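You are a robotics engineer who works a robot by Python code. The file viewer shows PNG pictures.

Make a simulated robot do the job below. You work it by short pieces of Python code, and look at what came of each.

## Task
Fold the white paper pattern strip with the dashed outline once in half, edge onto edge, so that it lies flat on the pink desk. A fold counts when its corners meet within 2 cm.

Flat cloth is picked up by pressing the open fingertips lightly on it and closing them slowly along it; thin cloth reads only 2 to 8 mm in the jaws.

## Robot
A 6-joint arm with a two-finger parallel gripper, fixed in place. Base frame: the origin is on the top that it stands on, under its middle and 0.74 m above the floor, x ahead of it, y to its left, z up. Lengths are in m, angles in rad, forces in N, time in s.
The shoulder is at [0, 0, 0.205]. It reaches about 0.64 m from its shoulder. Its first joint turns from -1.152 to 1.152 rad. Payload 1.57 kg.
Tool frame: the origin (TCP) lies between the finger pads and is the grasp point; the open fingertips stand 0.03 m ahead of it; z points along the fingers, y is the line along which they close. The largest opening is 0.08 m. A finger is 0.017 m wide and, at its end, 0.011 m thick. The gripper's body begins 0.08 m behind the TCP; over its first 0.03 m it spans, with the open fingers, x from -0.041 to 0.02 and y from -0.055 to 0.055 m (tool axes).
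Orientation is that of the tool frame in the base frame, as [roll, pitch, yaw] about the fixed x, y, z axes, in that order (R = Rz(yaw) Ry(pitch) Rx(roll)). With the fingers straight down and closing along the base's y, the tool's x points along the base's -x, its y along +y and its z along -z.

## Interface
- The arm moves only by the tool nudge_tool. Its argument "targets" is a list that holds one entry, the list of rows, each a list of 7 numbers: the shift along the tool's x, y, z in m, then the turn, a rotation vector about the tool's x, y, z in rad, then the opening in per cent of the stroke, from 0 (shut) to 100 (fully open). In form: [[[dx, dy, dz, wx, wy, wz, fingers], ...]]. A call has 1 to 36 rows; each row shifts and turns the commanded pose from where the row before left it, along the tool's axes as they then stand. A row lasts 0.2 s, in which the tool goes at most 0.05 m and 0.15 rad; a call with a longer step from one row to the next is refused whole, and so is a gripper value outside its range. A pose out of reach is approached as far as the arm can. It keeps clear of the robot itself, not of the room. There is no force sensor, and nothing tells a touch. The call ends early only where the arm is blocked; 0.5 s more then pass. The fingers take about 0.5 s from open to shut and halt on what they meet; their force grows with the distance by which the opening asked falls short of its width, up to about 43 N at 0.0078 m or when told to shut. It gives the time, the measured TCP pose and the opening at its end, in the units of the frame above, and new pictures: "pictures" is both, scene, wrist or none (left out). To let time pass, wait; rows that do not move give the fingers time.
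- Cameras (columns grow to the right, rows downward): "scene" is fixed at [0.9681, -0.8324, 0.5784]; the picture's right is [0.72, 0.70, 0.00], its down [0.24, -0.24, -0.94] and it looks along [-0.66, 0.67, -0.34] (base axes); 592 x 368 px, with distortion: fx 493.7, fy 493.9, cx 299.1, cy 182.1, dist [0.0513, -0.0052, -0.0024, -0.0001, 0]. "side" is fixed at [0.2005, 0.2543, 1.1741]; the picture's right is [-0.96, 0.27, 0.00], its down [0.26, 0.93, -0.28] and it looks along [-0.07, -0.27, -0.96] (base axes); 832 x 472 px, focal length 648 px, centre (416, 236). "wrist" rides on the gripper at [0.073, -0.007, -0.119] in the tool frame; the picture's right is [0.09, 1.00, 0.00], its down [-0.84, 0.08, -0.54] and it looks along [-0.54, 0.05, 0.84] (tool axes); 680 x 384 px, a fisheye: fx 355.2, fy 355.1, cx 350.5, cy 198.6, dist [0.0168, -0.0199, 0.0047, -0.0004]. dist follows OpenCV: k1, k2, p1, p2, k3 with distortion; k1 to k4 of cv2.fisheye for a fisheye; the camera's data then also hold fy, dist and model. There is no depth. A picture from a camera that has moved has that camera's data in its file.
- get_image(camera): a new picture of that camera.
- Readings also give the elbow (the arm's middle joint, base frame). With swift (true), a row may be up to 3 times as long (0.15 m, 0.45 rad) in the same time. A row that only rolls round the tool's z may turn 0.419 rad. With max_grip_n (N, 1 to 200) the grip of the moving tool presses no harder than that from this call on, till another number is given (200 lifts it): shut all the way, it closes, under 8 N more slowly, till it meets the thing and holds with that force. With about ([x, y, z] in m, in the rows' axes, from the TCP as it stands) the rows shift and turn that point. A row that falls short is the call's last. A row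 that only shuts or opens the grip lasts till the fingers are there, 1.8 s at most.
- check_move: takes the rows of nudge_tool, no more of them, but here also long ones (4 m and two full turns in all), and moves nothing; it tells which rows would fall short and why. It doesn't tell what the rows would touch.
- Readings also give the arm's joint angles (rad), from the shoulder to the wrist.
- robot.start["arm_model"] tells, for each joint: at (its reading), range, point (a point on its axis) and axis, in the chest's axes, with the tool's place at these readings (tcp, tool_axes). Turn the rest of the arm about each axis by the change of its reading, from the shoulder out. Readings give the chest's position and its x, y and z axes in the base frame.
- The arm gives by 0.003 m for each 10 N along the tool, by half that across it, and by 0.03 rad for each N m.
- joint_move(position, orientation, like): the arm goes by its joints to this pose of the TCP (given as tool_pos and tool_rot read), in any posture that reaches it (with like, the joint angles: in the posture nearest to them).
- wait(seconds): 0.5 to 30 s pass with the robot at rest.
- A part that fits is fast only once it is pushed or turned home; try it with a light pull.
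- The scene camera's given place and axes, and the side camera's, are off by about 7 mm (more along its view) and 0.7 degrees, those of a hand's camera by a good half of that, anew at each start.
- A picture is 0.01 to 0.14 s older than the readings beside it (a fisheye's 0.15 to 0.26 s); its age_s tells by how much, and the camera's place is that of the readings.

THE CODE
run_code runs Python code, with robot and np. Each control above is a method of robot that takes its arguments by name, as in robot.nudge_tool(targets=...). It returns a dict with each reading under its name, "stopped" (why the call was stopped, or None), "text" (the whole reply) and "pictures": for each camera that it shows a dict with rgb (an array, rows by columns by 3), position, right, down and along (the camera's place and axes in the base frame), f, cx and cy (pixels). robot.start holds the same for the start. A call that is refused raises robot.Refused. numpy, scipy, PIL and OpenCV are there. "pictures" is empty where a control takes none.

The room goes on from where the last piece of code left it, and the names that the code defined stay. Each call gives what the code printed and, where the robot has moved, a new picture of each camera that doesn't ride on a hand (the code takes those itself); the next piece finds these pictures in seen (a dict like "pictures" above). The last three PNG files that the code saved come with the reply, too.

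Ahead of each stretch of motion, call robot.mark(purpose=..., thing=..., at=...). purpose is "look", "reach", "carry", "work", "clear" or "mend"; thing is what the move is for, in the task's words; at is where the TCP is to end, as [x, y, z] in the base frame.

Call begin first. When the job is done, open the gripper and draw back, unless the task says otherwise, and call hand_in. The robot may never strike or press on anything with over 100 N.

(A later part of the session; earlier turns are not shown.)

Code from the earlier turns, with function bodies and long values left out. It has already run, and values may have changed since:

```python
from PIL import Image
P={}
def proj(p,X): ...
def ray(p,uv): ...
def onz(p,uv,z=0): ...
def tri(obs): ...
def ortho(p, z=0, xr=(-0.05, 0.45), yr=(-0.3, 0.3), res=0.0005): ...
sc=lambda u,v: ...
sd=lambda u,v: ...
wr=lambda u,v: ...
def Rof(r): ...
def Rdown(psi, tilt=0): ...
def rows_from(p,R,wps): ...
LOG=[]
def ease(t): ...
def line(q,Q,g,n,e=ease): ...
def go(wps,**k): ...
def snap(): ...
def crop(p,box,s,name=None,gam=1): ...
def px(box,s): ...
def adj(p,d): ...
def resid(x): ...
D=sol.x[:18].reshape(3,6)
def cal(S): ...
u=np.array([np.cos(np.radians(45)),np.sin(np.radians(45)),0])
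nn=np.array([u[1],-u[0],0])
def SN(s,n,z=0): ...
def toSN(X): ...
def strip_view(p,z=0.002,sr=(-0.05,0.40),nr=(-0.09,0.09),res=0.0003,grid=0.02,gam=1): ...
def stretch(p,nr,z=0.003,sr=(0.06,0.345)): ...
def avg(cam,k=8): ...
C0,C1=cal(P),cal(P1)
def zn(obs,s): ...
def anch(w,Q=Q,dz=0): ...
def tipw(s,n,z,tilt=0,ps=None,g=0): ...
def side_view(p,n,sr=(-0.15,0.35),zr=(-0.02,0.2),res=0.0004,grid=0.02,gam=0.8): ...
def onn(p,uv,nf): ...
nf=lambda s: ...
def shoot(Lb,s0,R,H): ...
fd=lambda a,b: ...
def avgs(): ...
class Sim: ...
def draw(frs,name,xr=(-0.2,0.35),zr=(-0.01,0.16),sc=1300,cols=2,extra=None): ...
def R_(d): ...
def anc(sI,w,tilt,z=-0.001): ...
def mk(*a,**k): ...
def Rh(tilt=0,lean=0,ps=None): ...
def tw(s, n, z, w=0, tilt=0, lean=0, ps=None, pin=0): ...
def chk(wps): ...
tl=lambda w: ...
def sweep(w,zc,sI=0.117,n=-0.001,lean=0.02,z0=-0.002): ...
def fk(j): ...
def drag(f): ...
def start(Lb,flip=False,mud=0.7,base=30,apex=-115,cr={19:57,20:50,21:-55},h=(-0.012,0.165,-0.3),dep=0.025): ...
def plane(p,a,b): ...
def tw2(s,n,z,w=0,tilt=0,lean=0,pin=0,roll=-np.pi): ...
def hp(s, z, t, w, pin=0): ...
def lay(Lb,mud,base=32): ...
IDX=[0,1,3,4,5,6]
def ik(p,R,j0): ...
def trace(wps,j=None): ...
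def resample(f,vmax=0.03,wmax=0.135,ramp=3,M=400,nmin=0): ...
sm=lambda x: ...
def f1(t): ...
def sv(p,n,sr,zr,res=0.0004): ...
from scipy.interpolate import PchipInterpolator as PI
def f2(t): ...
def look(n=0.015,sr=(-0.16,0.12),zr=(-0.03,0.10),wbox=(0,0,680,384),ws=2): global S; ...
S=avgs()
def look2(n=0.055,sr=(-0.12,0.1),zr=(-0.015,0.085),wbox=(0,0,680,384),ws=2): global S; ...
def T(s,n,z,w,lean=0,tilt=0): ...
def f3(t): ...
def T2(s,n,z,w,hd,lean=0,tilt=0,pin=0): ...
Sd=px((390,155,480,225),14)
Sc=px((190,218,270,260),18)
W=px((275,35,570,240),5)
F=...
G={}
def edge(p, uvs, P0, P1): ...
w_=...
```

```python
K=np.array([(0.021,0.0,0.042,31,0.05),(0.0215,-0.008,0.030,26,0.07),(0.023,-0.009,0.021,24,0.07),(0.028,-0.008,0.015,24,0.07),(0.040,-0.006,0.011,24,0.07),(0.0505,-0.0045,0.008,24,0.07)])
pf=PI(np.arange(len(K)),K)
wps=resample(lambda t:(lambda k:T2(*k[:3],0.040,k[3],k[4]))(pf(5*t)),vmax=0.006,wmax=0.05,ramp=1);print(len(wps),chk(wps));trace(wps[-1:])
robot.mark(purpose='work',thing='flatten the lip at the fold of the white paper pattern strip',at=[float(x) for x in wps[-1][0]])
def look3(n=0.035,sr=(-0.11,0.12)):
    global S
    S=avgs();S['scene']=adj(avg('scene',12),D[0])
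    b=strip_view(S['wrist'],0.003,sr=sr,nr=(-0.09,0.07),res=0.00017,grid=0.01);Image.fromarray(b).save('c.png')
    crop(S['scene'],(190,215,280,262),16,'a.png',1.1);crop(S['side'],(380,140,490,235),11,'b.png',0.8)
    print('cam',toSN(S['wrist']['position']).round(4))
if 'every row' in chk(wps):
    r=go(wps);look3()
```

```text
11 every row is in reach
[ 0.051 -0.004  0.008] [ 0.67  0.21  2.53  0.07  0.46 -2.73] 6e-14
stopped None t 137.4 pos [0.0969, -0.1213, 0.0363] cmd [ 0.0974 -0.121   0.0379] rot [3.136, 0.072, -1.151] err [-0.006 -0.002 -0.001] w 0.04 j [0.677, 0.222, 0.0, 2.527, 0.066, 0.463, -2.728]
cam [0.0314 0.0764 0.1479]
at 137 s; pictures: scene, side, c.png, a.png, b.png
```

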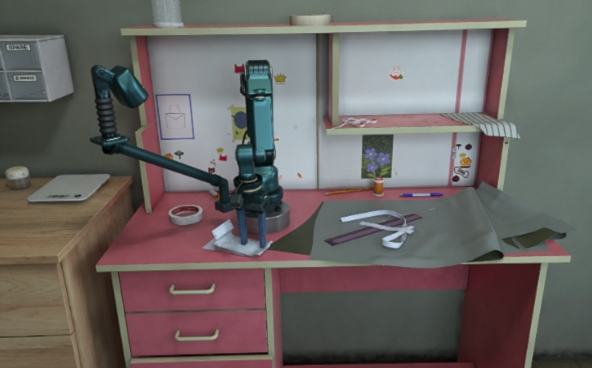

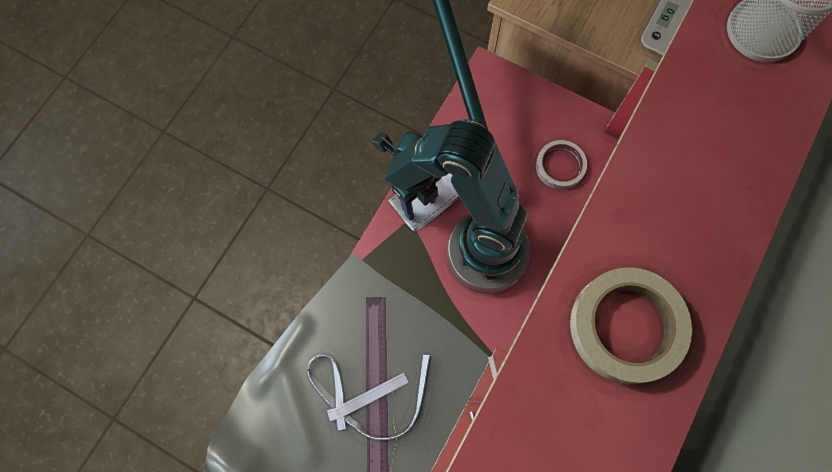

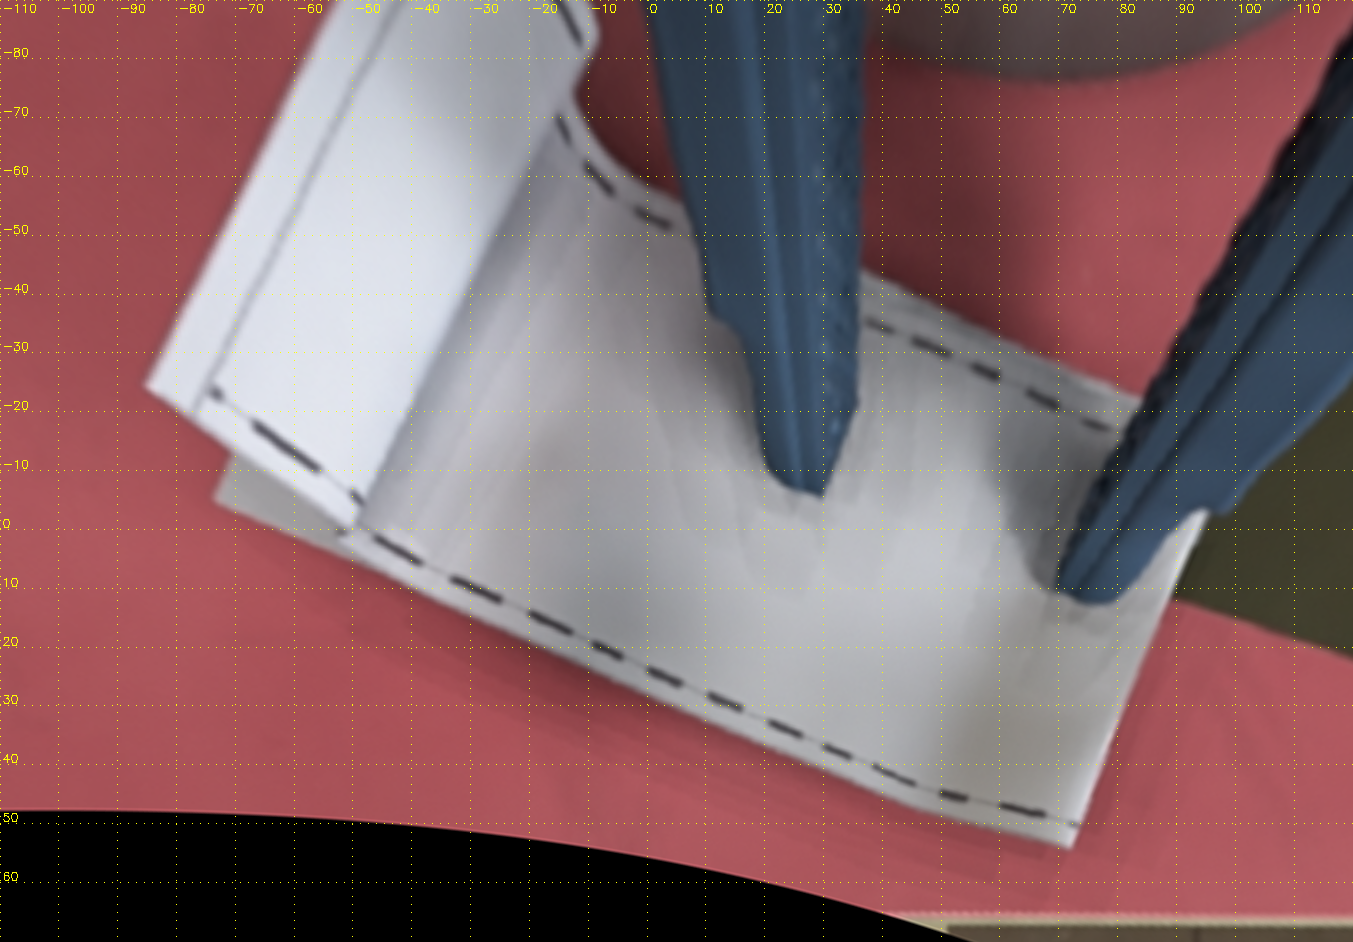

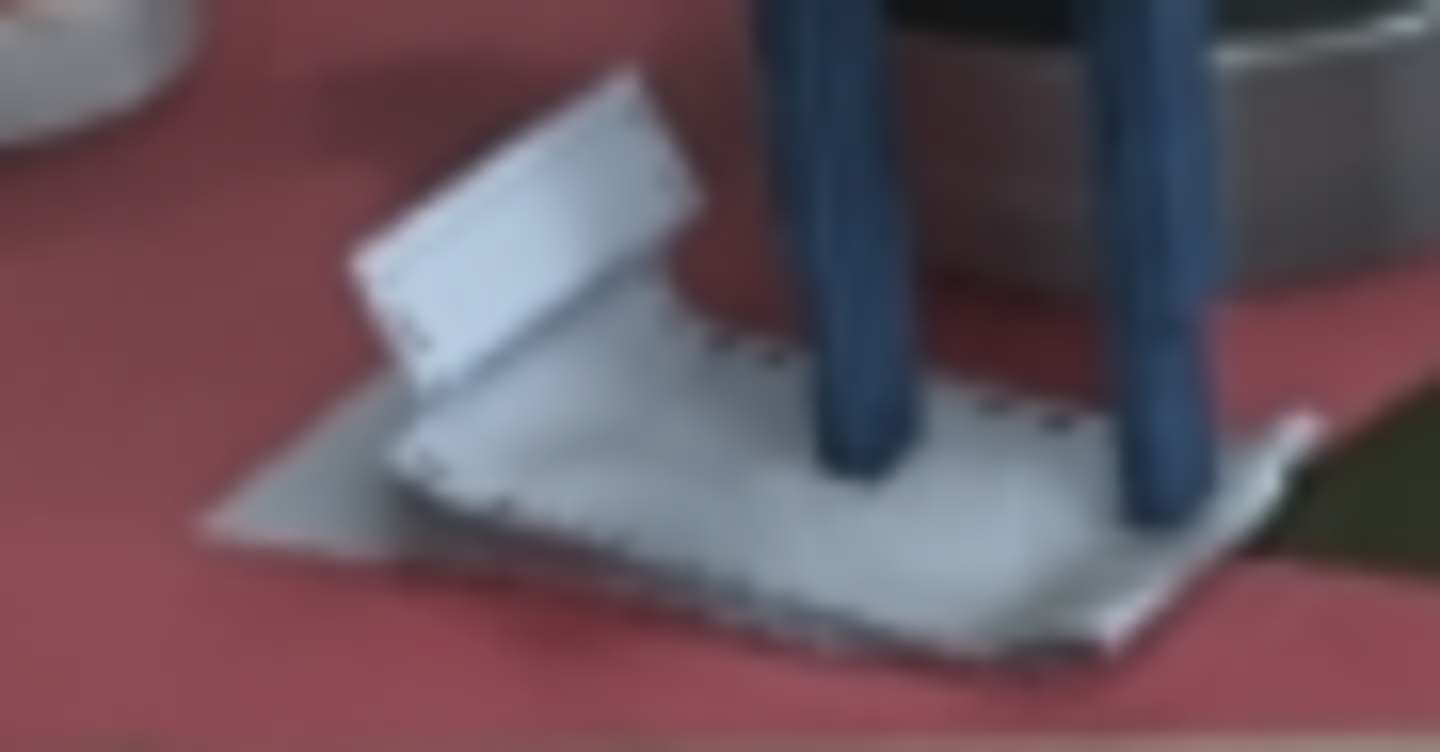

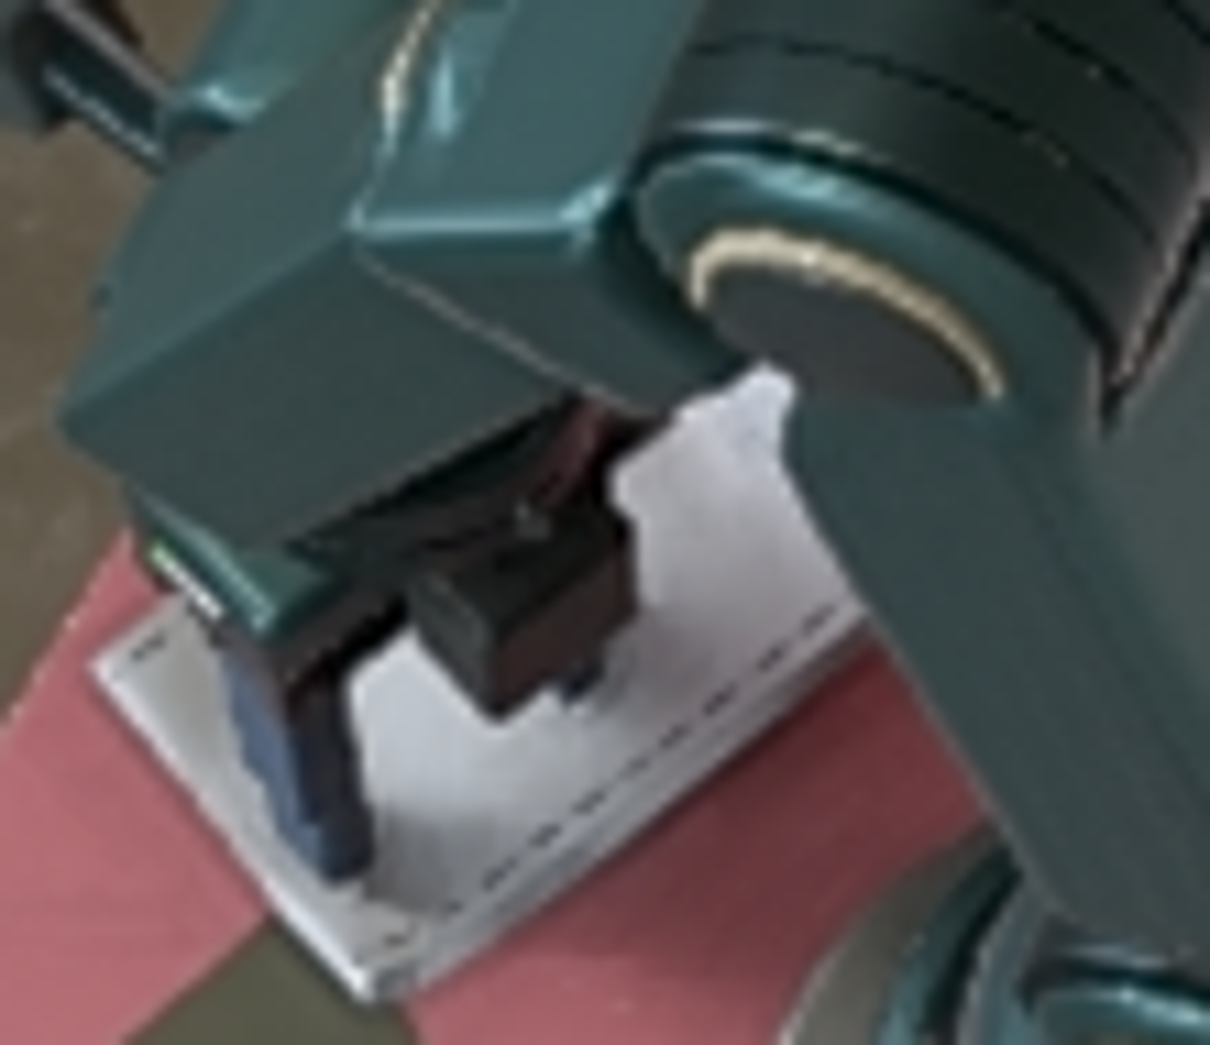

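```python
wps=[T2(0.051,-0.0043,z_,0.040,24,0.07) for z_ in (0.005,0.003,0.0014,0.0014)]+[T2(0.051,-0.0043,0.0014,w_,24,0.07) for w_ in (0.0365,0.0365,0.033,0.033)]
print(chk(wps))
robot.mark(purpose='work',thing='flatten the lip at the fold of the white paper pattern strip',at=[float(x) for x in wps[-1][0]])
r=go(wps);look3()
```

```text
every row is in reach
stopped None t 139.7 pos [0.0977, -0.1208, 0.0322] cmd [ 0.0979 -0.1208  0.0313] rot [-3.141, 0.073, -1.151] err [ 0.001 -0.003 -0.001] w 0.0324 j [0.675, 0.25, 0.0, 2.532, 0.084, 0.424, -2.744]
cam [0.0319 0.0756 0.1422]
at 141 s; pictures: scene, side, c.png, a.png, b.png
```

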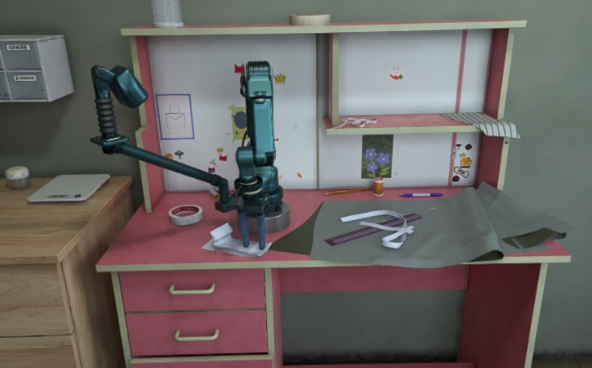

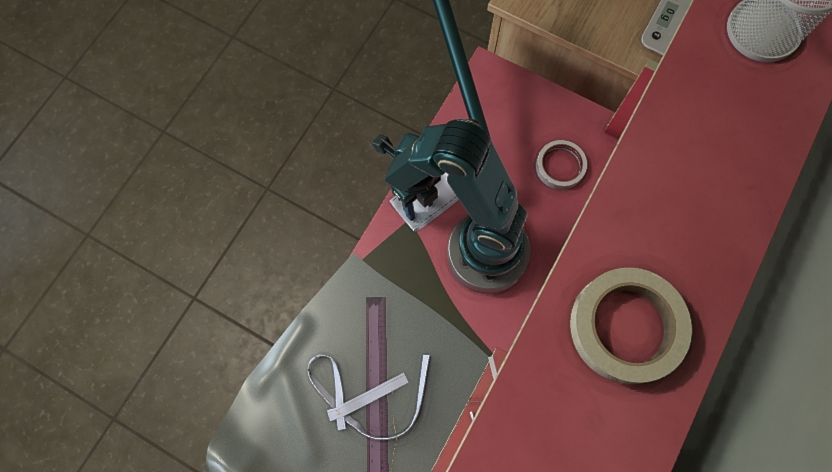

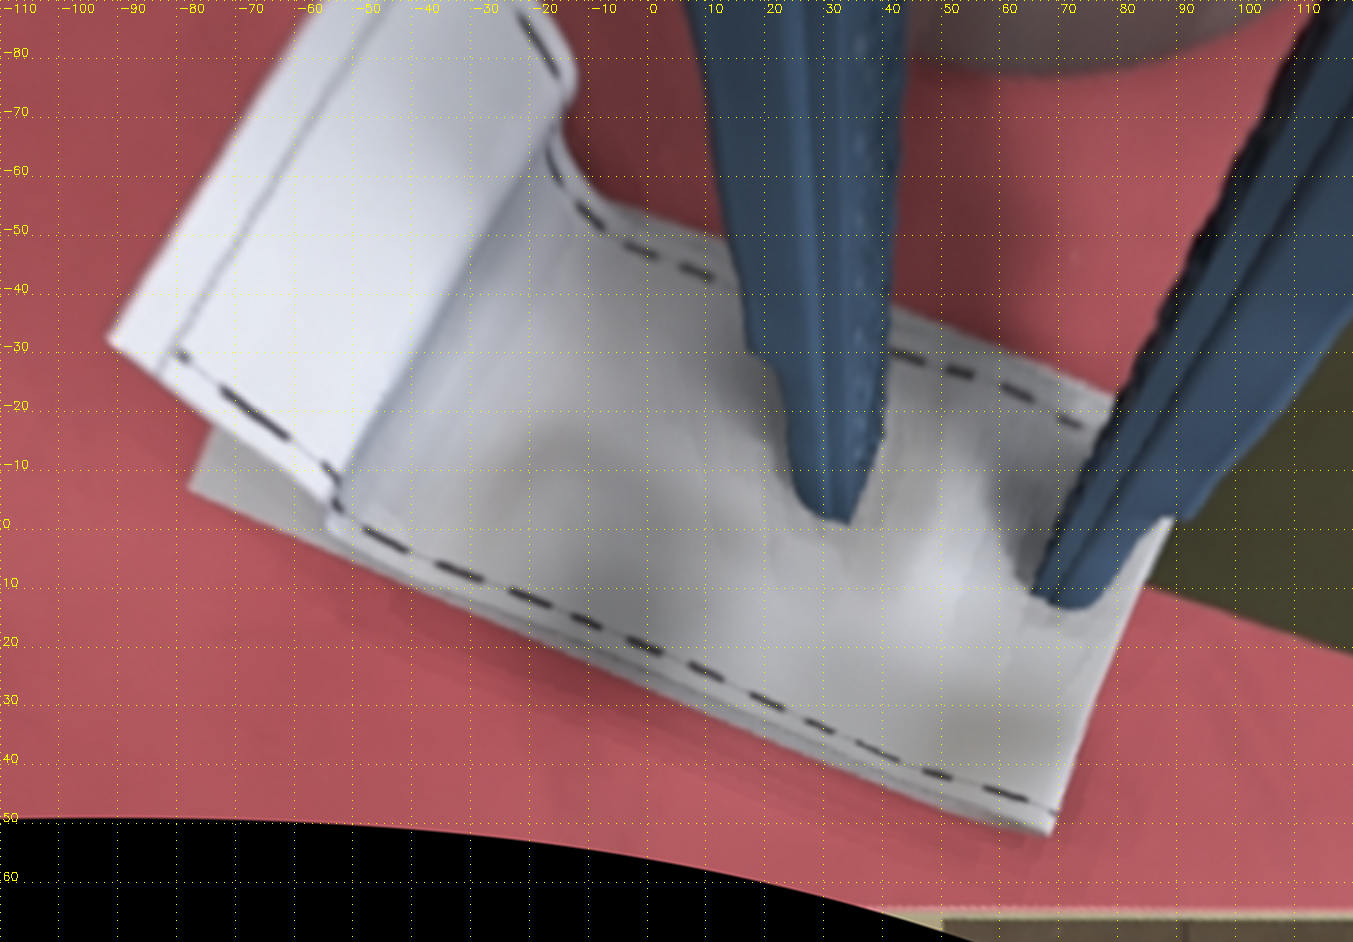

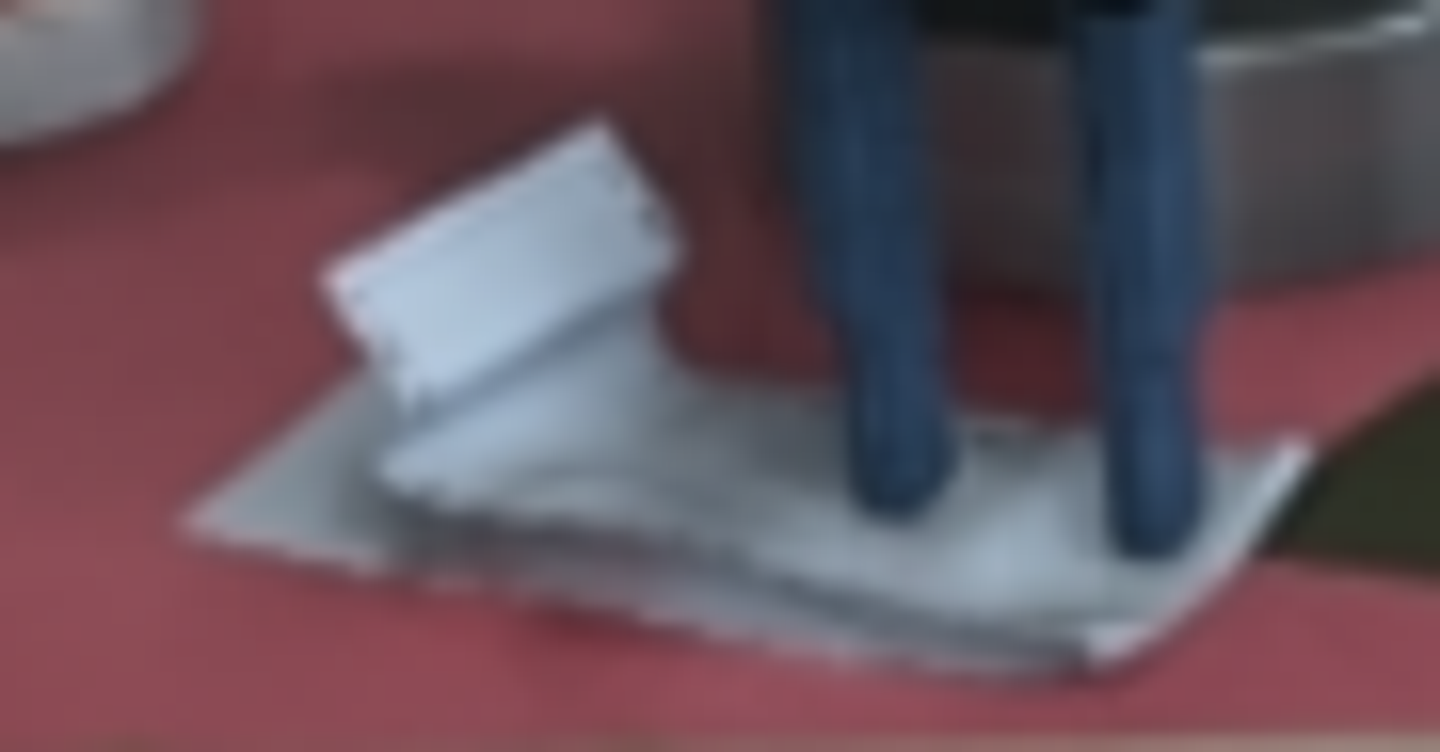

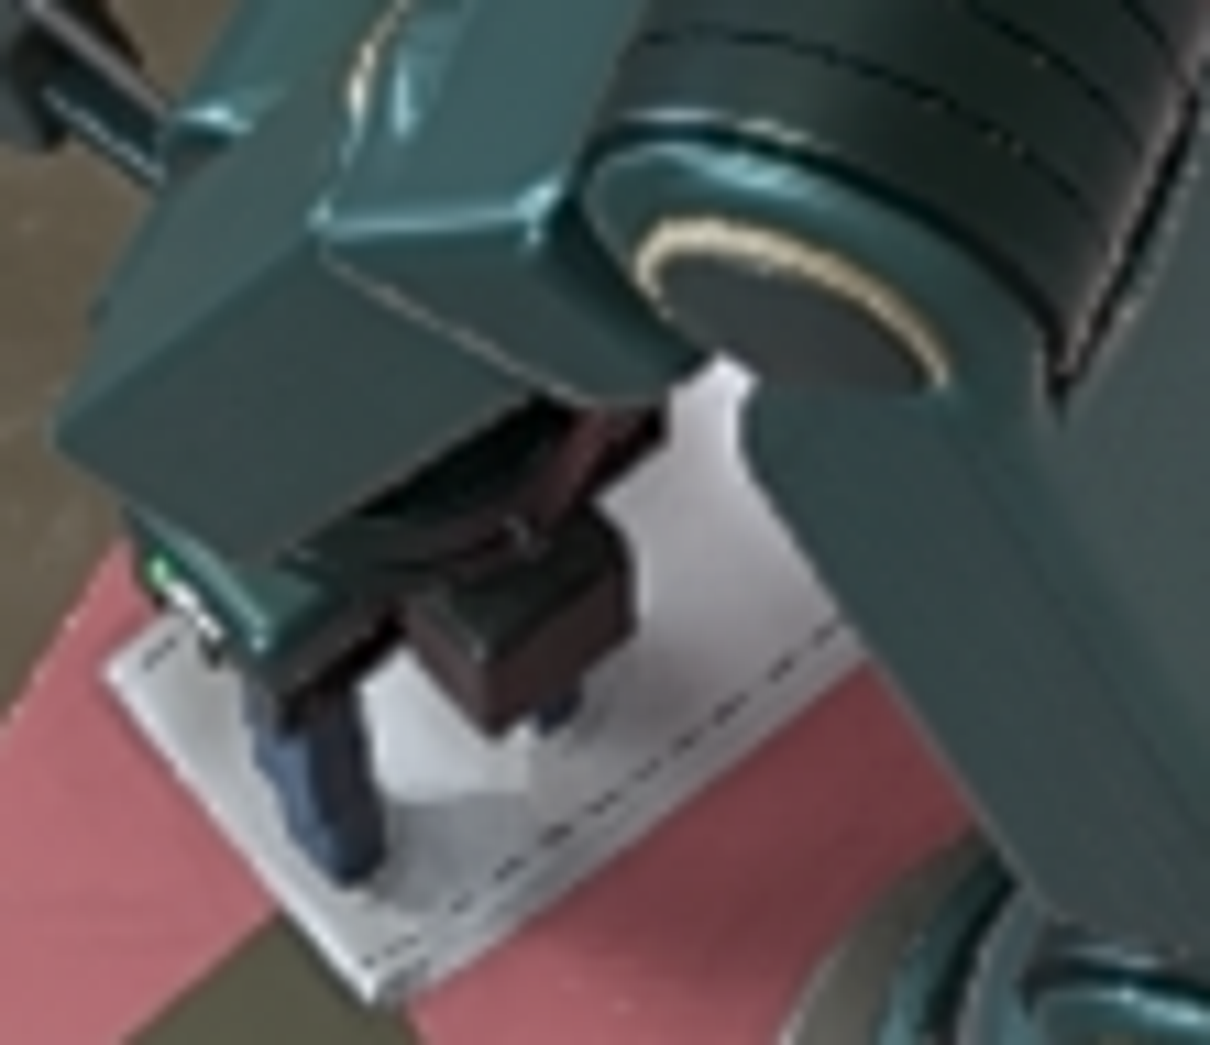

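```python
S['wrist']=adj(avg('wrist',8),D[2]);S2=dict(S)
crop(S['wrist'],(265,15,600,260),4,'c.png',1.4)
print(LOG[-1]['text'])
```

```text
time_s: 139.7
tool_pos: [0.0977, -0.1208, 0.0322]
tool_rot: [-3.141, 0.073, -1.151]
width: 0.0324
joint angles: [0.675, 0.25, 0.0, 2.532, 0.084, 0.424, -2.744]
elbow: [0.0625, -0.0506, 0.4196]
joints allow a turn about the tool's z of: [5.76, -0.175]
chest position: [0.0002, -0.0004, 0.2055]
chest axes: [[1.0, 0.0, 0.0], [0.0, 1.0, 0.0], [0.0, 0.0, 1.0]]
at 141 s; pictures: c.png
```

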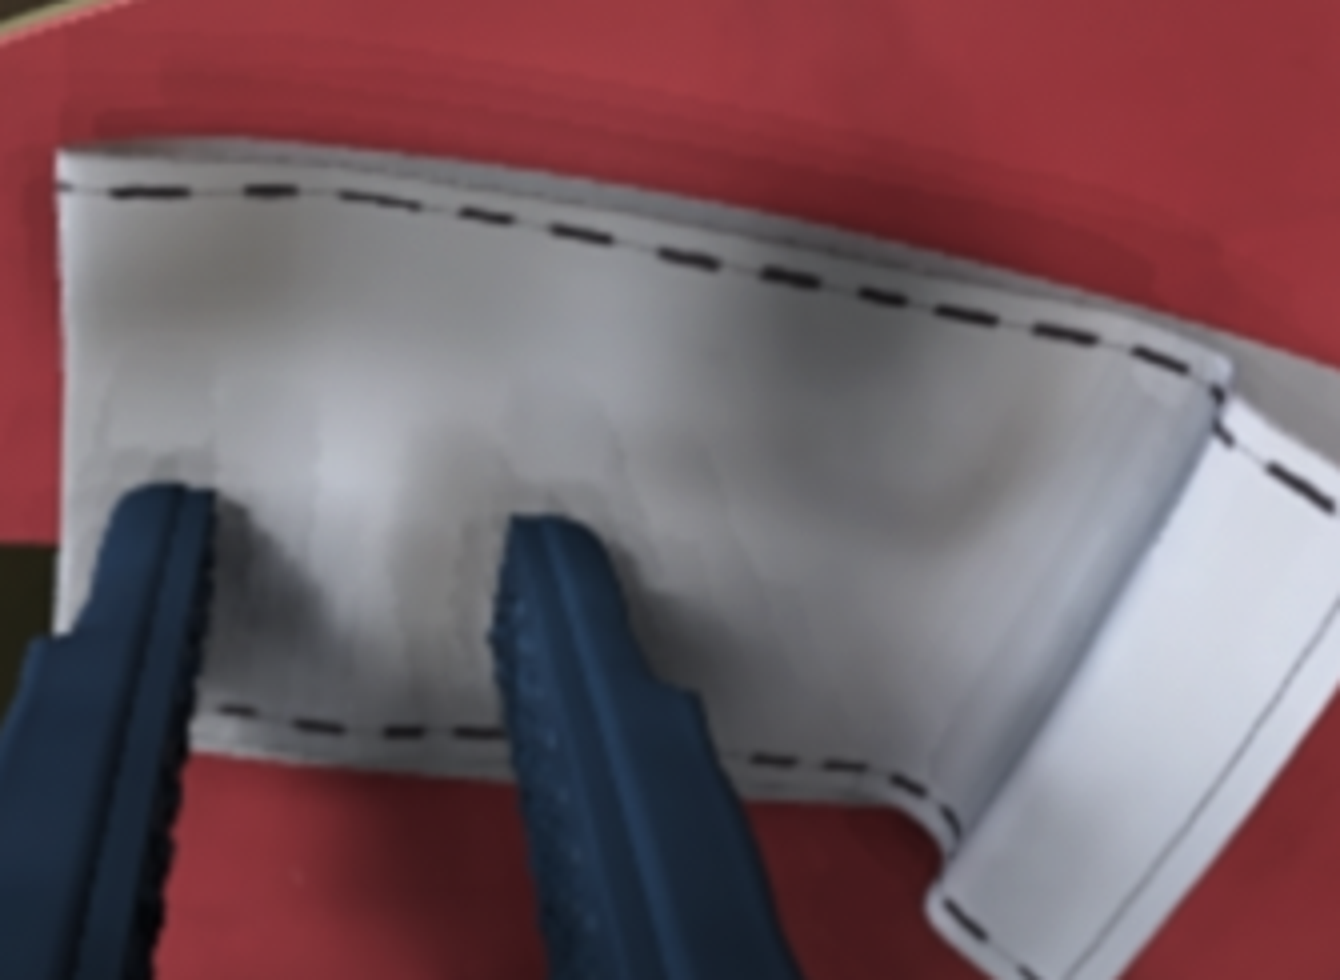

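```python
dv=np.array([np.cos(np.radians(21)),np.sin(np.radians(21))]);c0=np.array([0.051,-0.0043])
wps=[]
for w_,z_ in ((0.0365,0.0022),(0.040,0.0024),(0.0435,0.0024),(0.0435,0.0012),(0.0435,0.0002),(0.0435,0.0002)):
    c=c0-dv*(w_-0.033)/2;wps.append(T2(*c,z_,w_,24,0.07,0.006))
for w_ in (0.040,0.040,0.0365,0.0365,0.033,0.033): wps.append(T2(*c,0.0002,w_,24,0.07,0.006))
print(chk(wps),c)
robot.mark(purpose='work',thing='flatten the lip at the fold of the white paper pattern strip',at=[float(x) for x in wps[-1][0]])
r=go(wps);print(fk(r['joint angles'])[0]);look3()
```

```text
every row is in reach [ 0.0460987  -0.00618143]
stopped None t 144.2 pos [0.0932, -0.1213, 0.0319] cmd [ 0.093  -0.123   0.0301] rot [-3.139, 0.071, -1.149] err [-0.004 -0.001 -0.003] w 0.0331 j [0.705, 0.246, 0.0, 2.541, 0.08, 0.421, -2.773]
[ 0.0926344  -0.12273392  0.03164249]
cam [0.027  0.0736 0.1413]
at 158 s; pictures: scene, side, c.png, a.png, b.png
```

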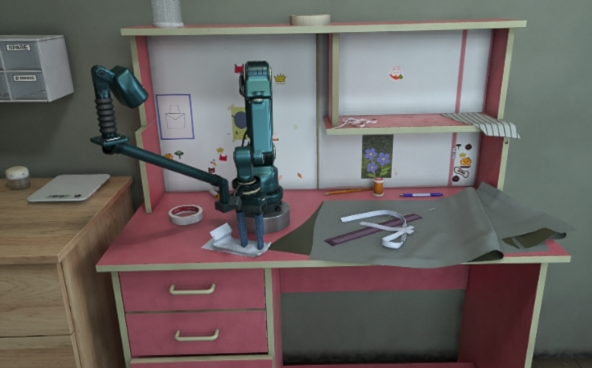

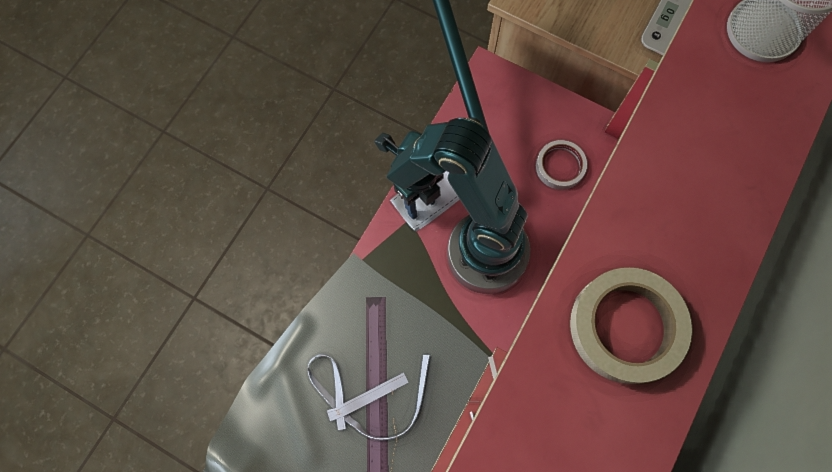

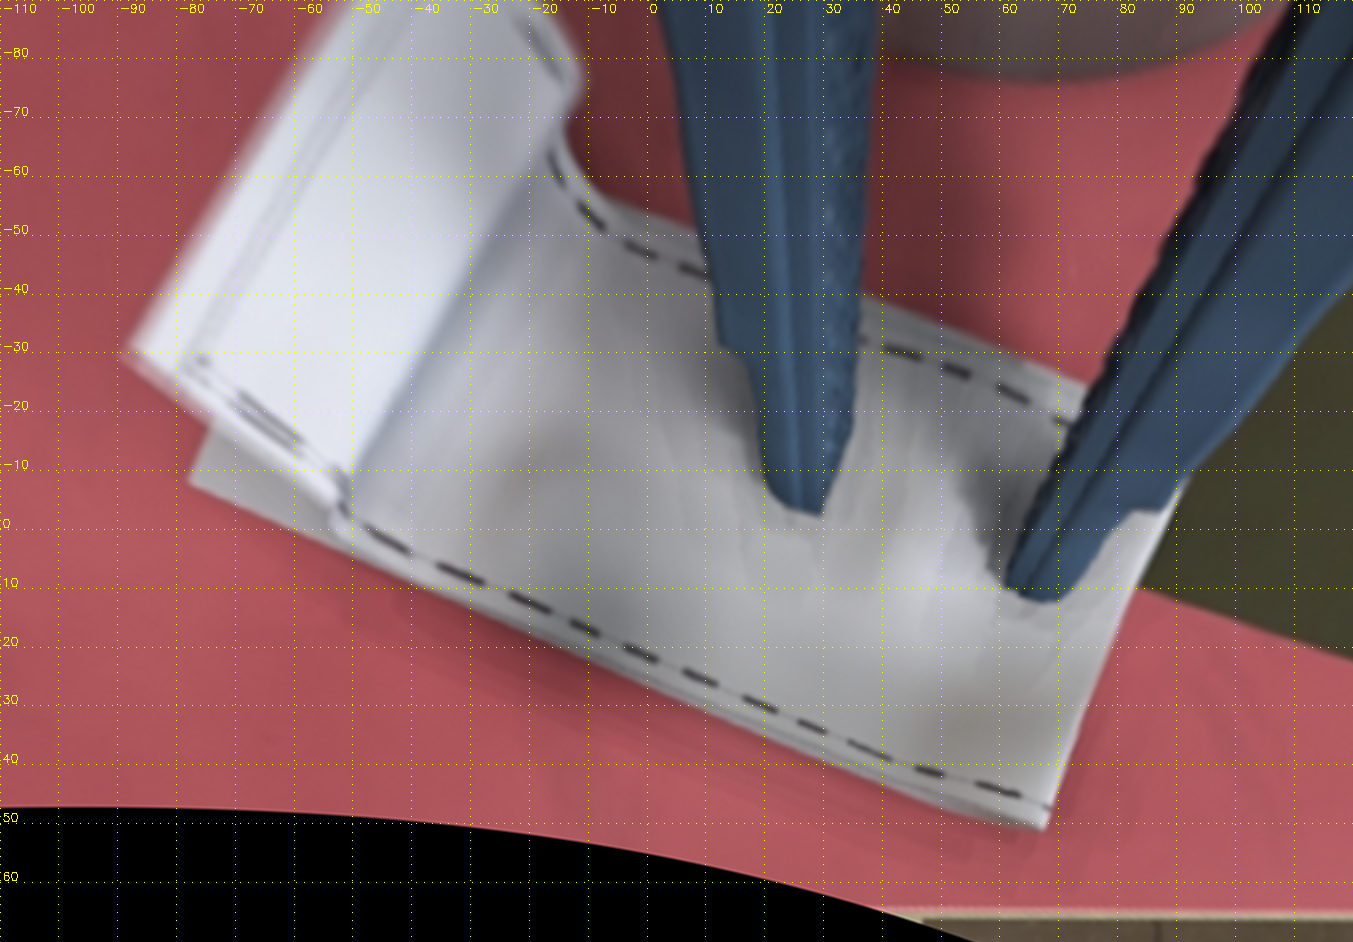

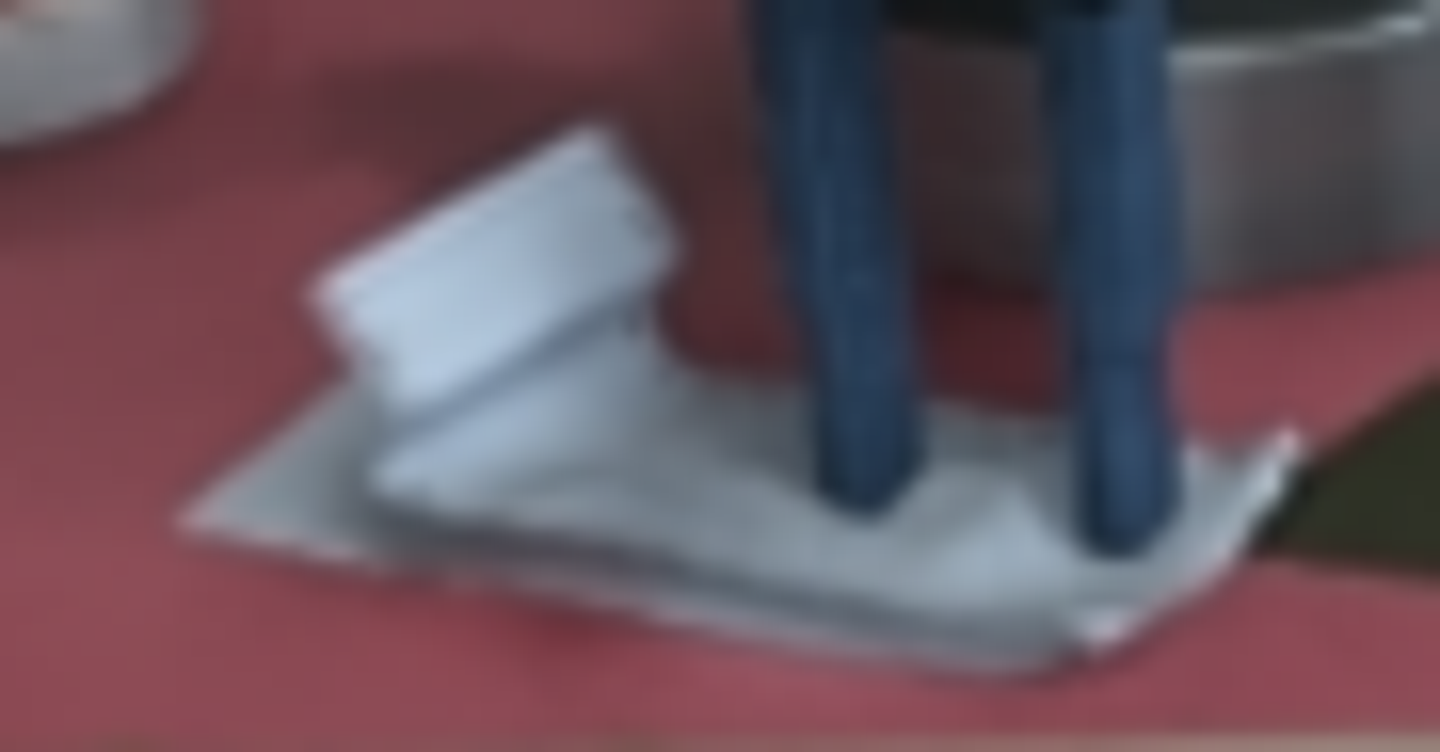

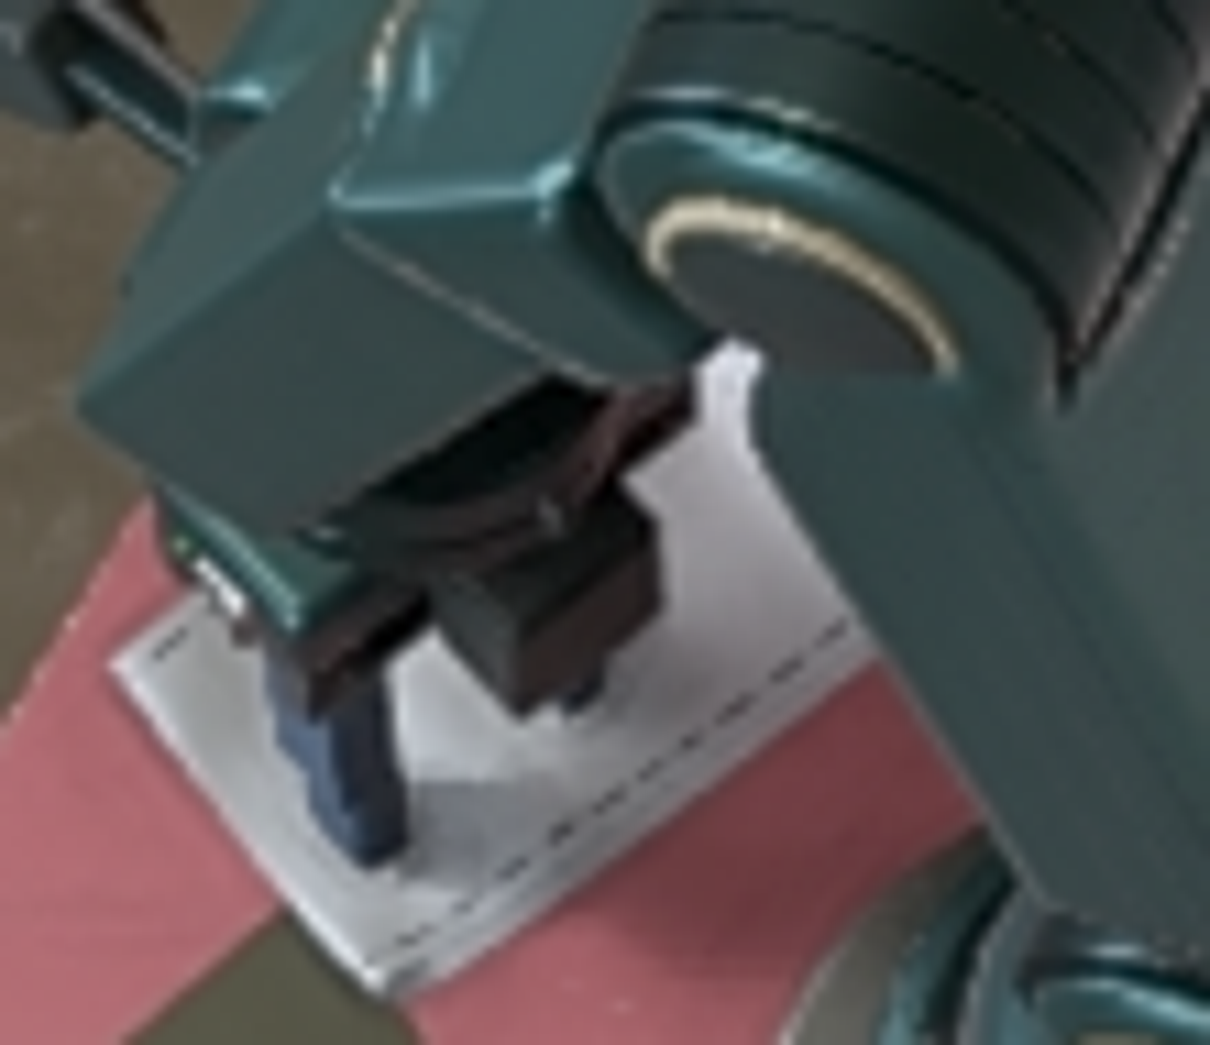

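```python
q=T2(0.046,-0.004,0.040,0.033,24,0.06)
wps=line(*q,6);print(chk(wps))
robot.mark(purpose='clear',thing='the lip at the fold of the white paper pattern strip',at=[float(x) for x in q[0]])
r=go(wps);look3()
```

```text
every row is in reach
stopped None t 165.0 pos [0.0953, -0.1243, 0.0699] cmd [ 0.0945 -0.1242  0.0699] rot [3.137, 0.068, -1.149] err [-0.005 -0.008 -0.003] w 0.0326 j [0.695, 0.068, 0.0, 2.47, 0.04, 0.668, -2.719]
cam [0.028  0.0775 0.1805]
at 165 s; pictures: scene, side, c.png, a.png, b.png
```

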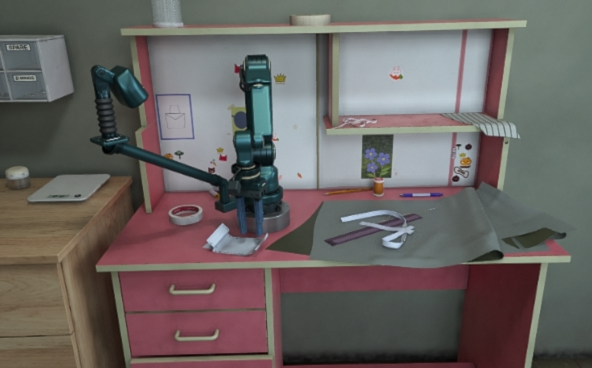

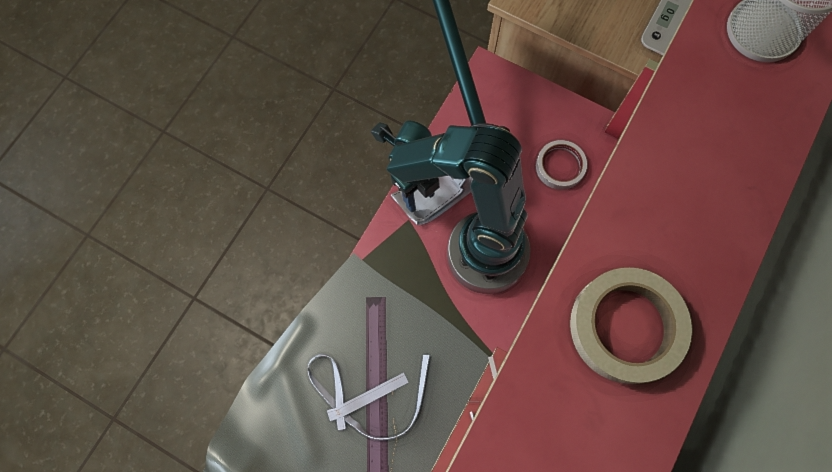

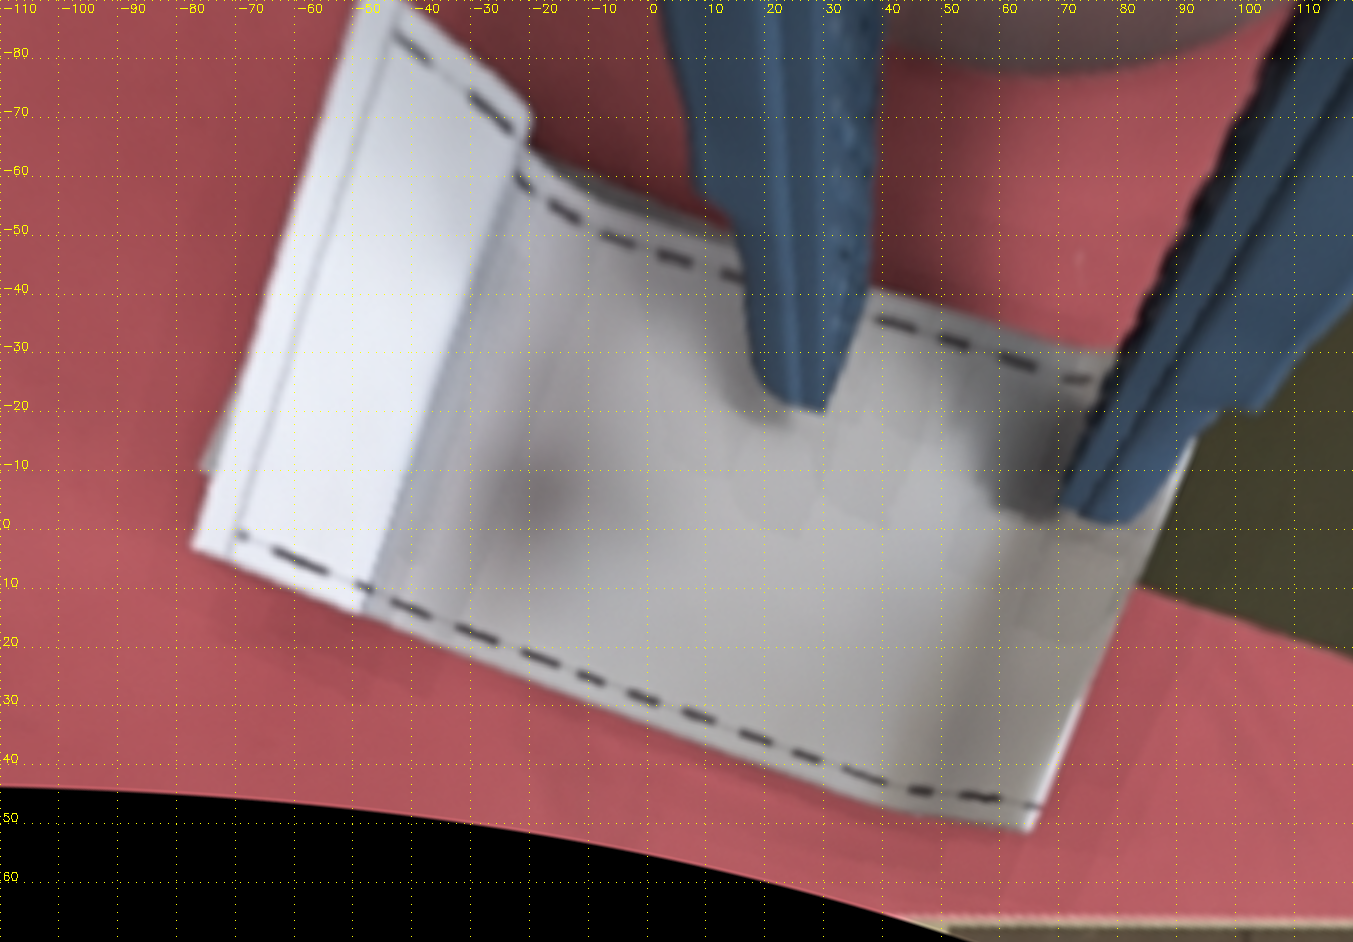

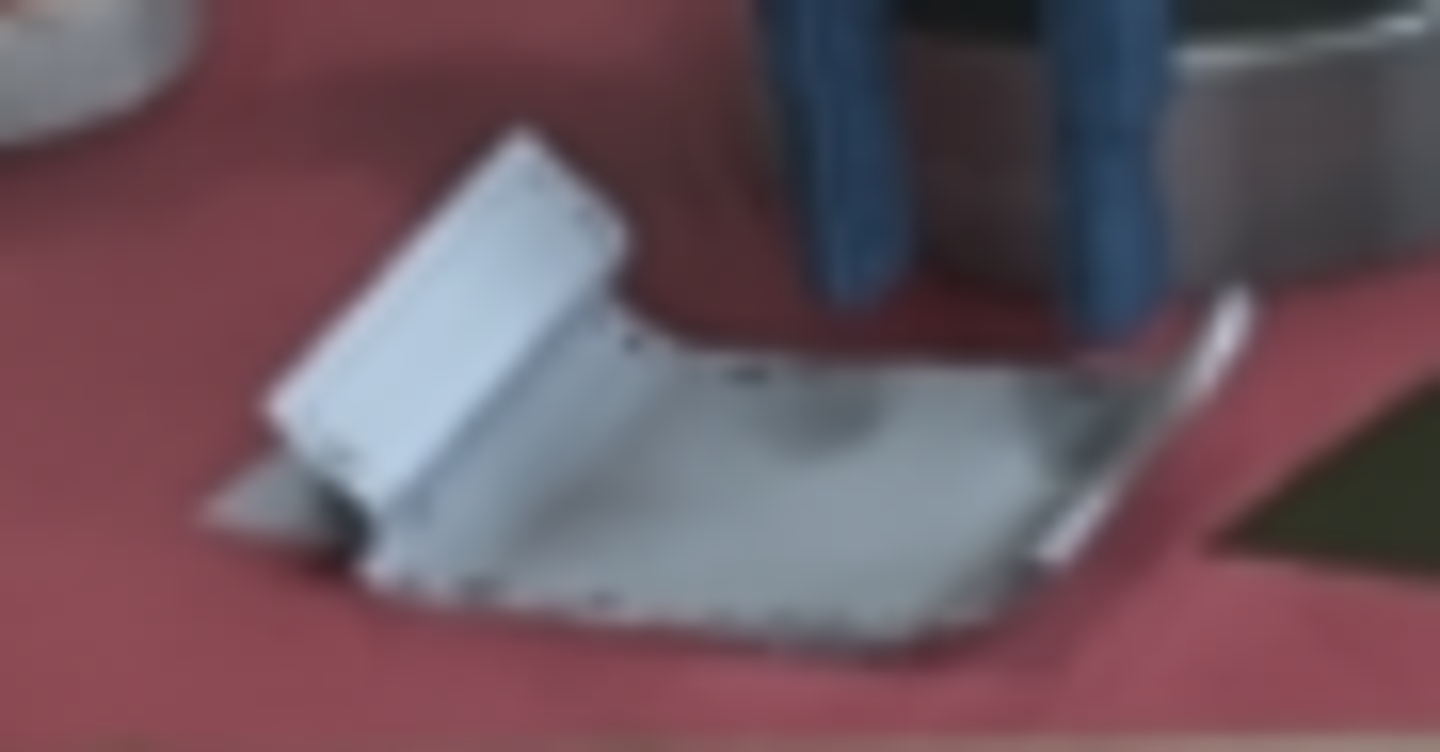

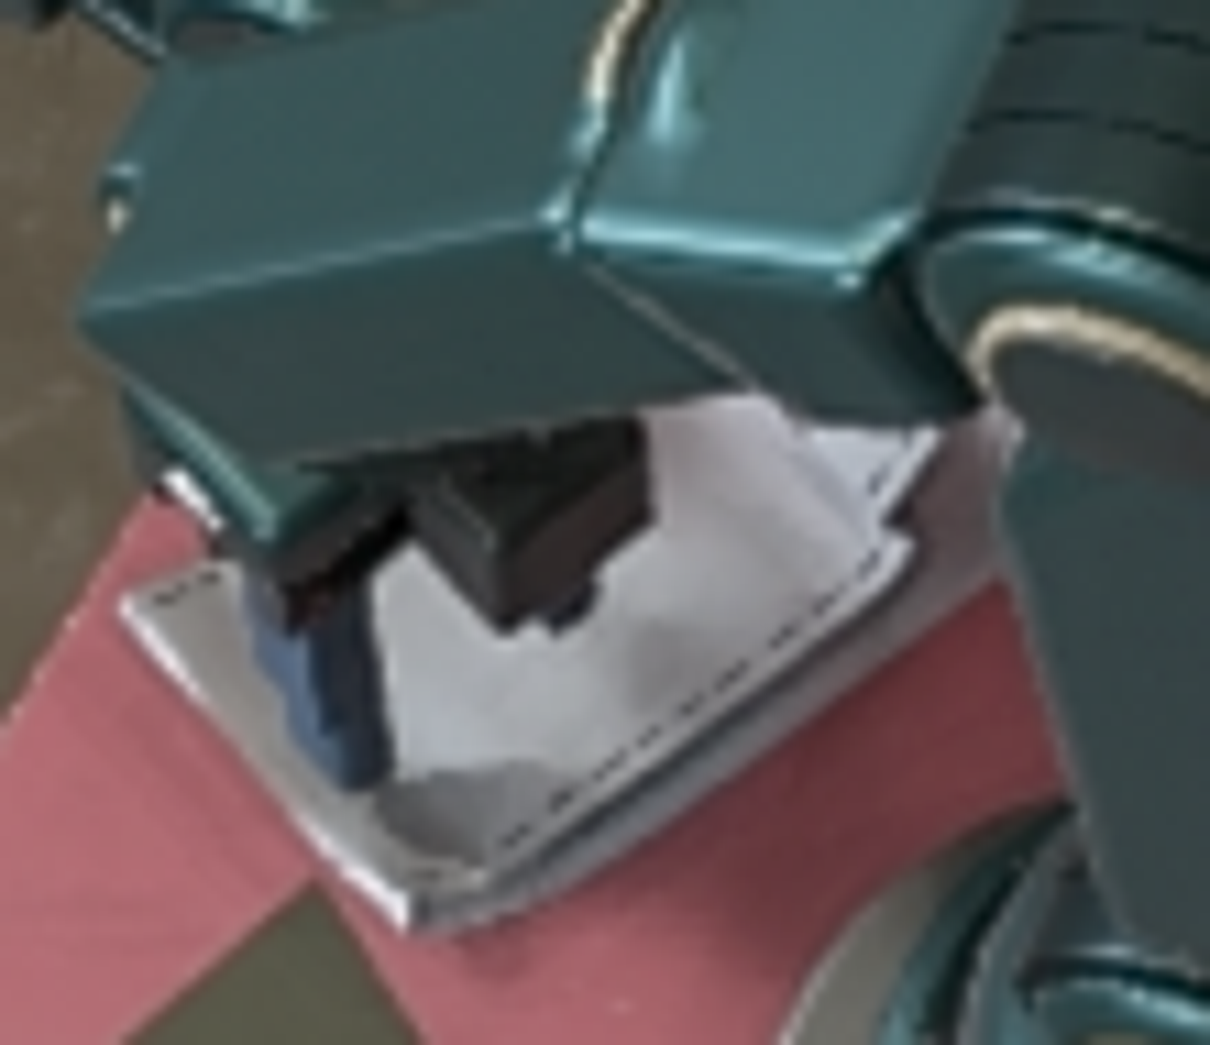

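```python
wps=[T2(0.048,-0.001,0.039,0.0295,23.5,0.05),T2(0.051,0.004,0.036,0.026,23,0.04),T2(0.054,0.007,0.031,0.0225,22.5,0.03),T2(0.055,0.0084,0.025,0.019,22,0.02,0.01)]
for s_,n_,z_ in ((0.0555,0.0086,0.019),(0.056,0.0088,0.013),(0.0565,0.009,0.009),(0.0565,0.009,0.006)):
    wps.append(T2(s_,n_,z_,0.019,22,0.02,0.02))
print(chk(wps));trace(wps[-1:])
robot.mark(purpose='reach',thing='the lip at the fold of the white paper pattern strip',at=[float(x) for x in wps[-1][0]])
if 'every row' in chk(wps):
    r=go(wps);look3()
```

```text
every row is in reach
[0.056 0.009 0.006] [ 0.64  0.22  2.53  0.07  0.39 -2.66] 2e-15
stopped None t 167.1 pos [0.1107, -0.125, 0.0359] cmd [ 0.11   -0.1252  0.036 ] rot [-3.126, 0.025, -1.183] err [-0.004 -0.005 -0.004] w 0.0187 j [0.639, 0.222, 0.0, 2.527, 0.07, 0.407, -2.66]
cam [0.0347 0.0815 0.1517]
at 167 s; pictures: scene, side, c.png, a.png, b.png
```

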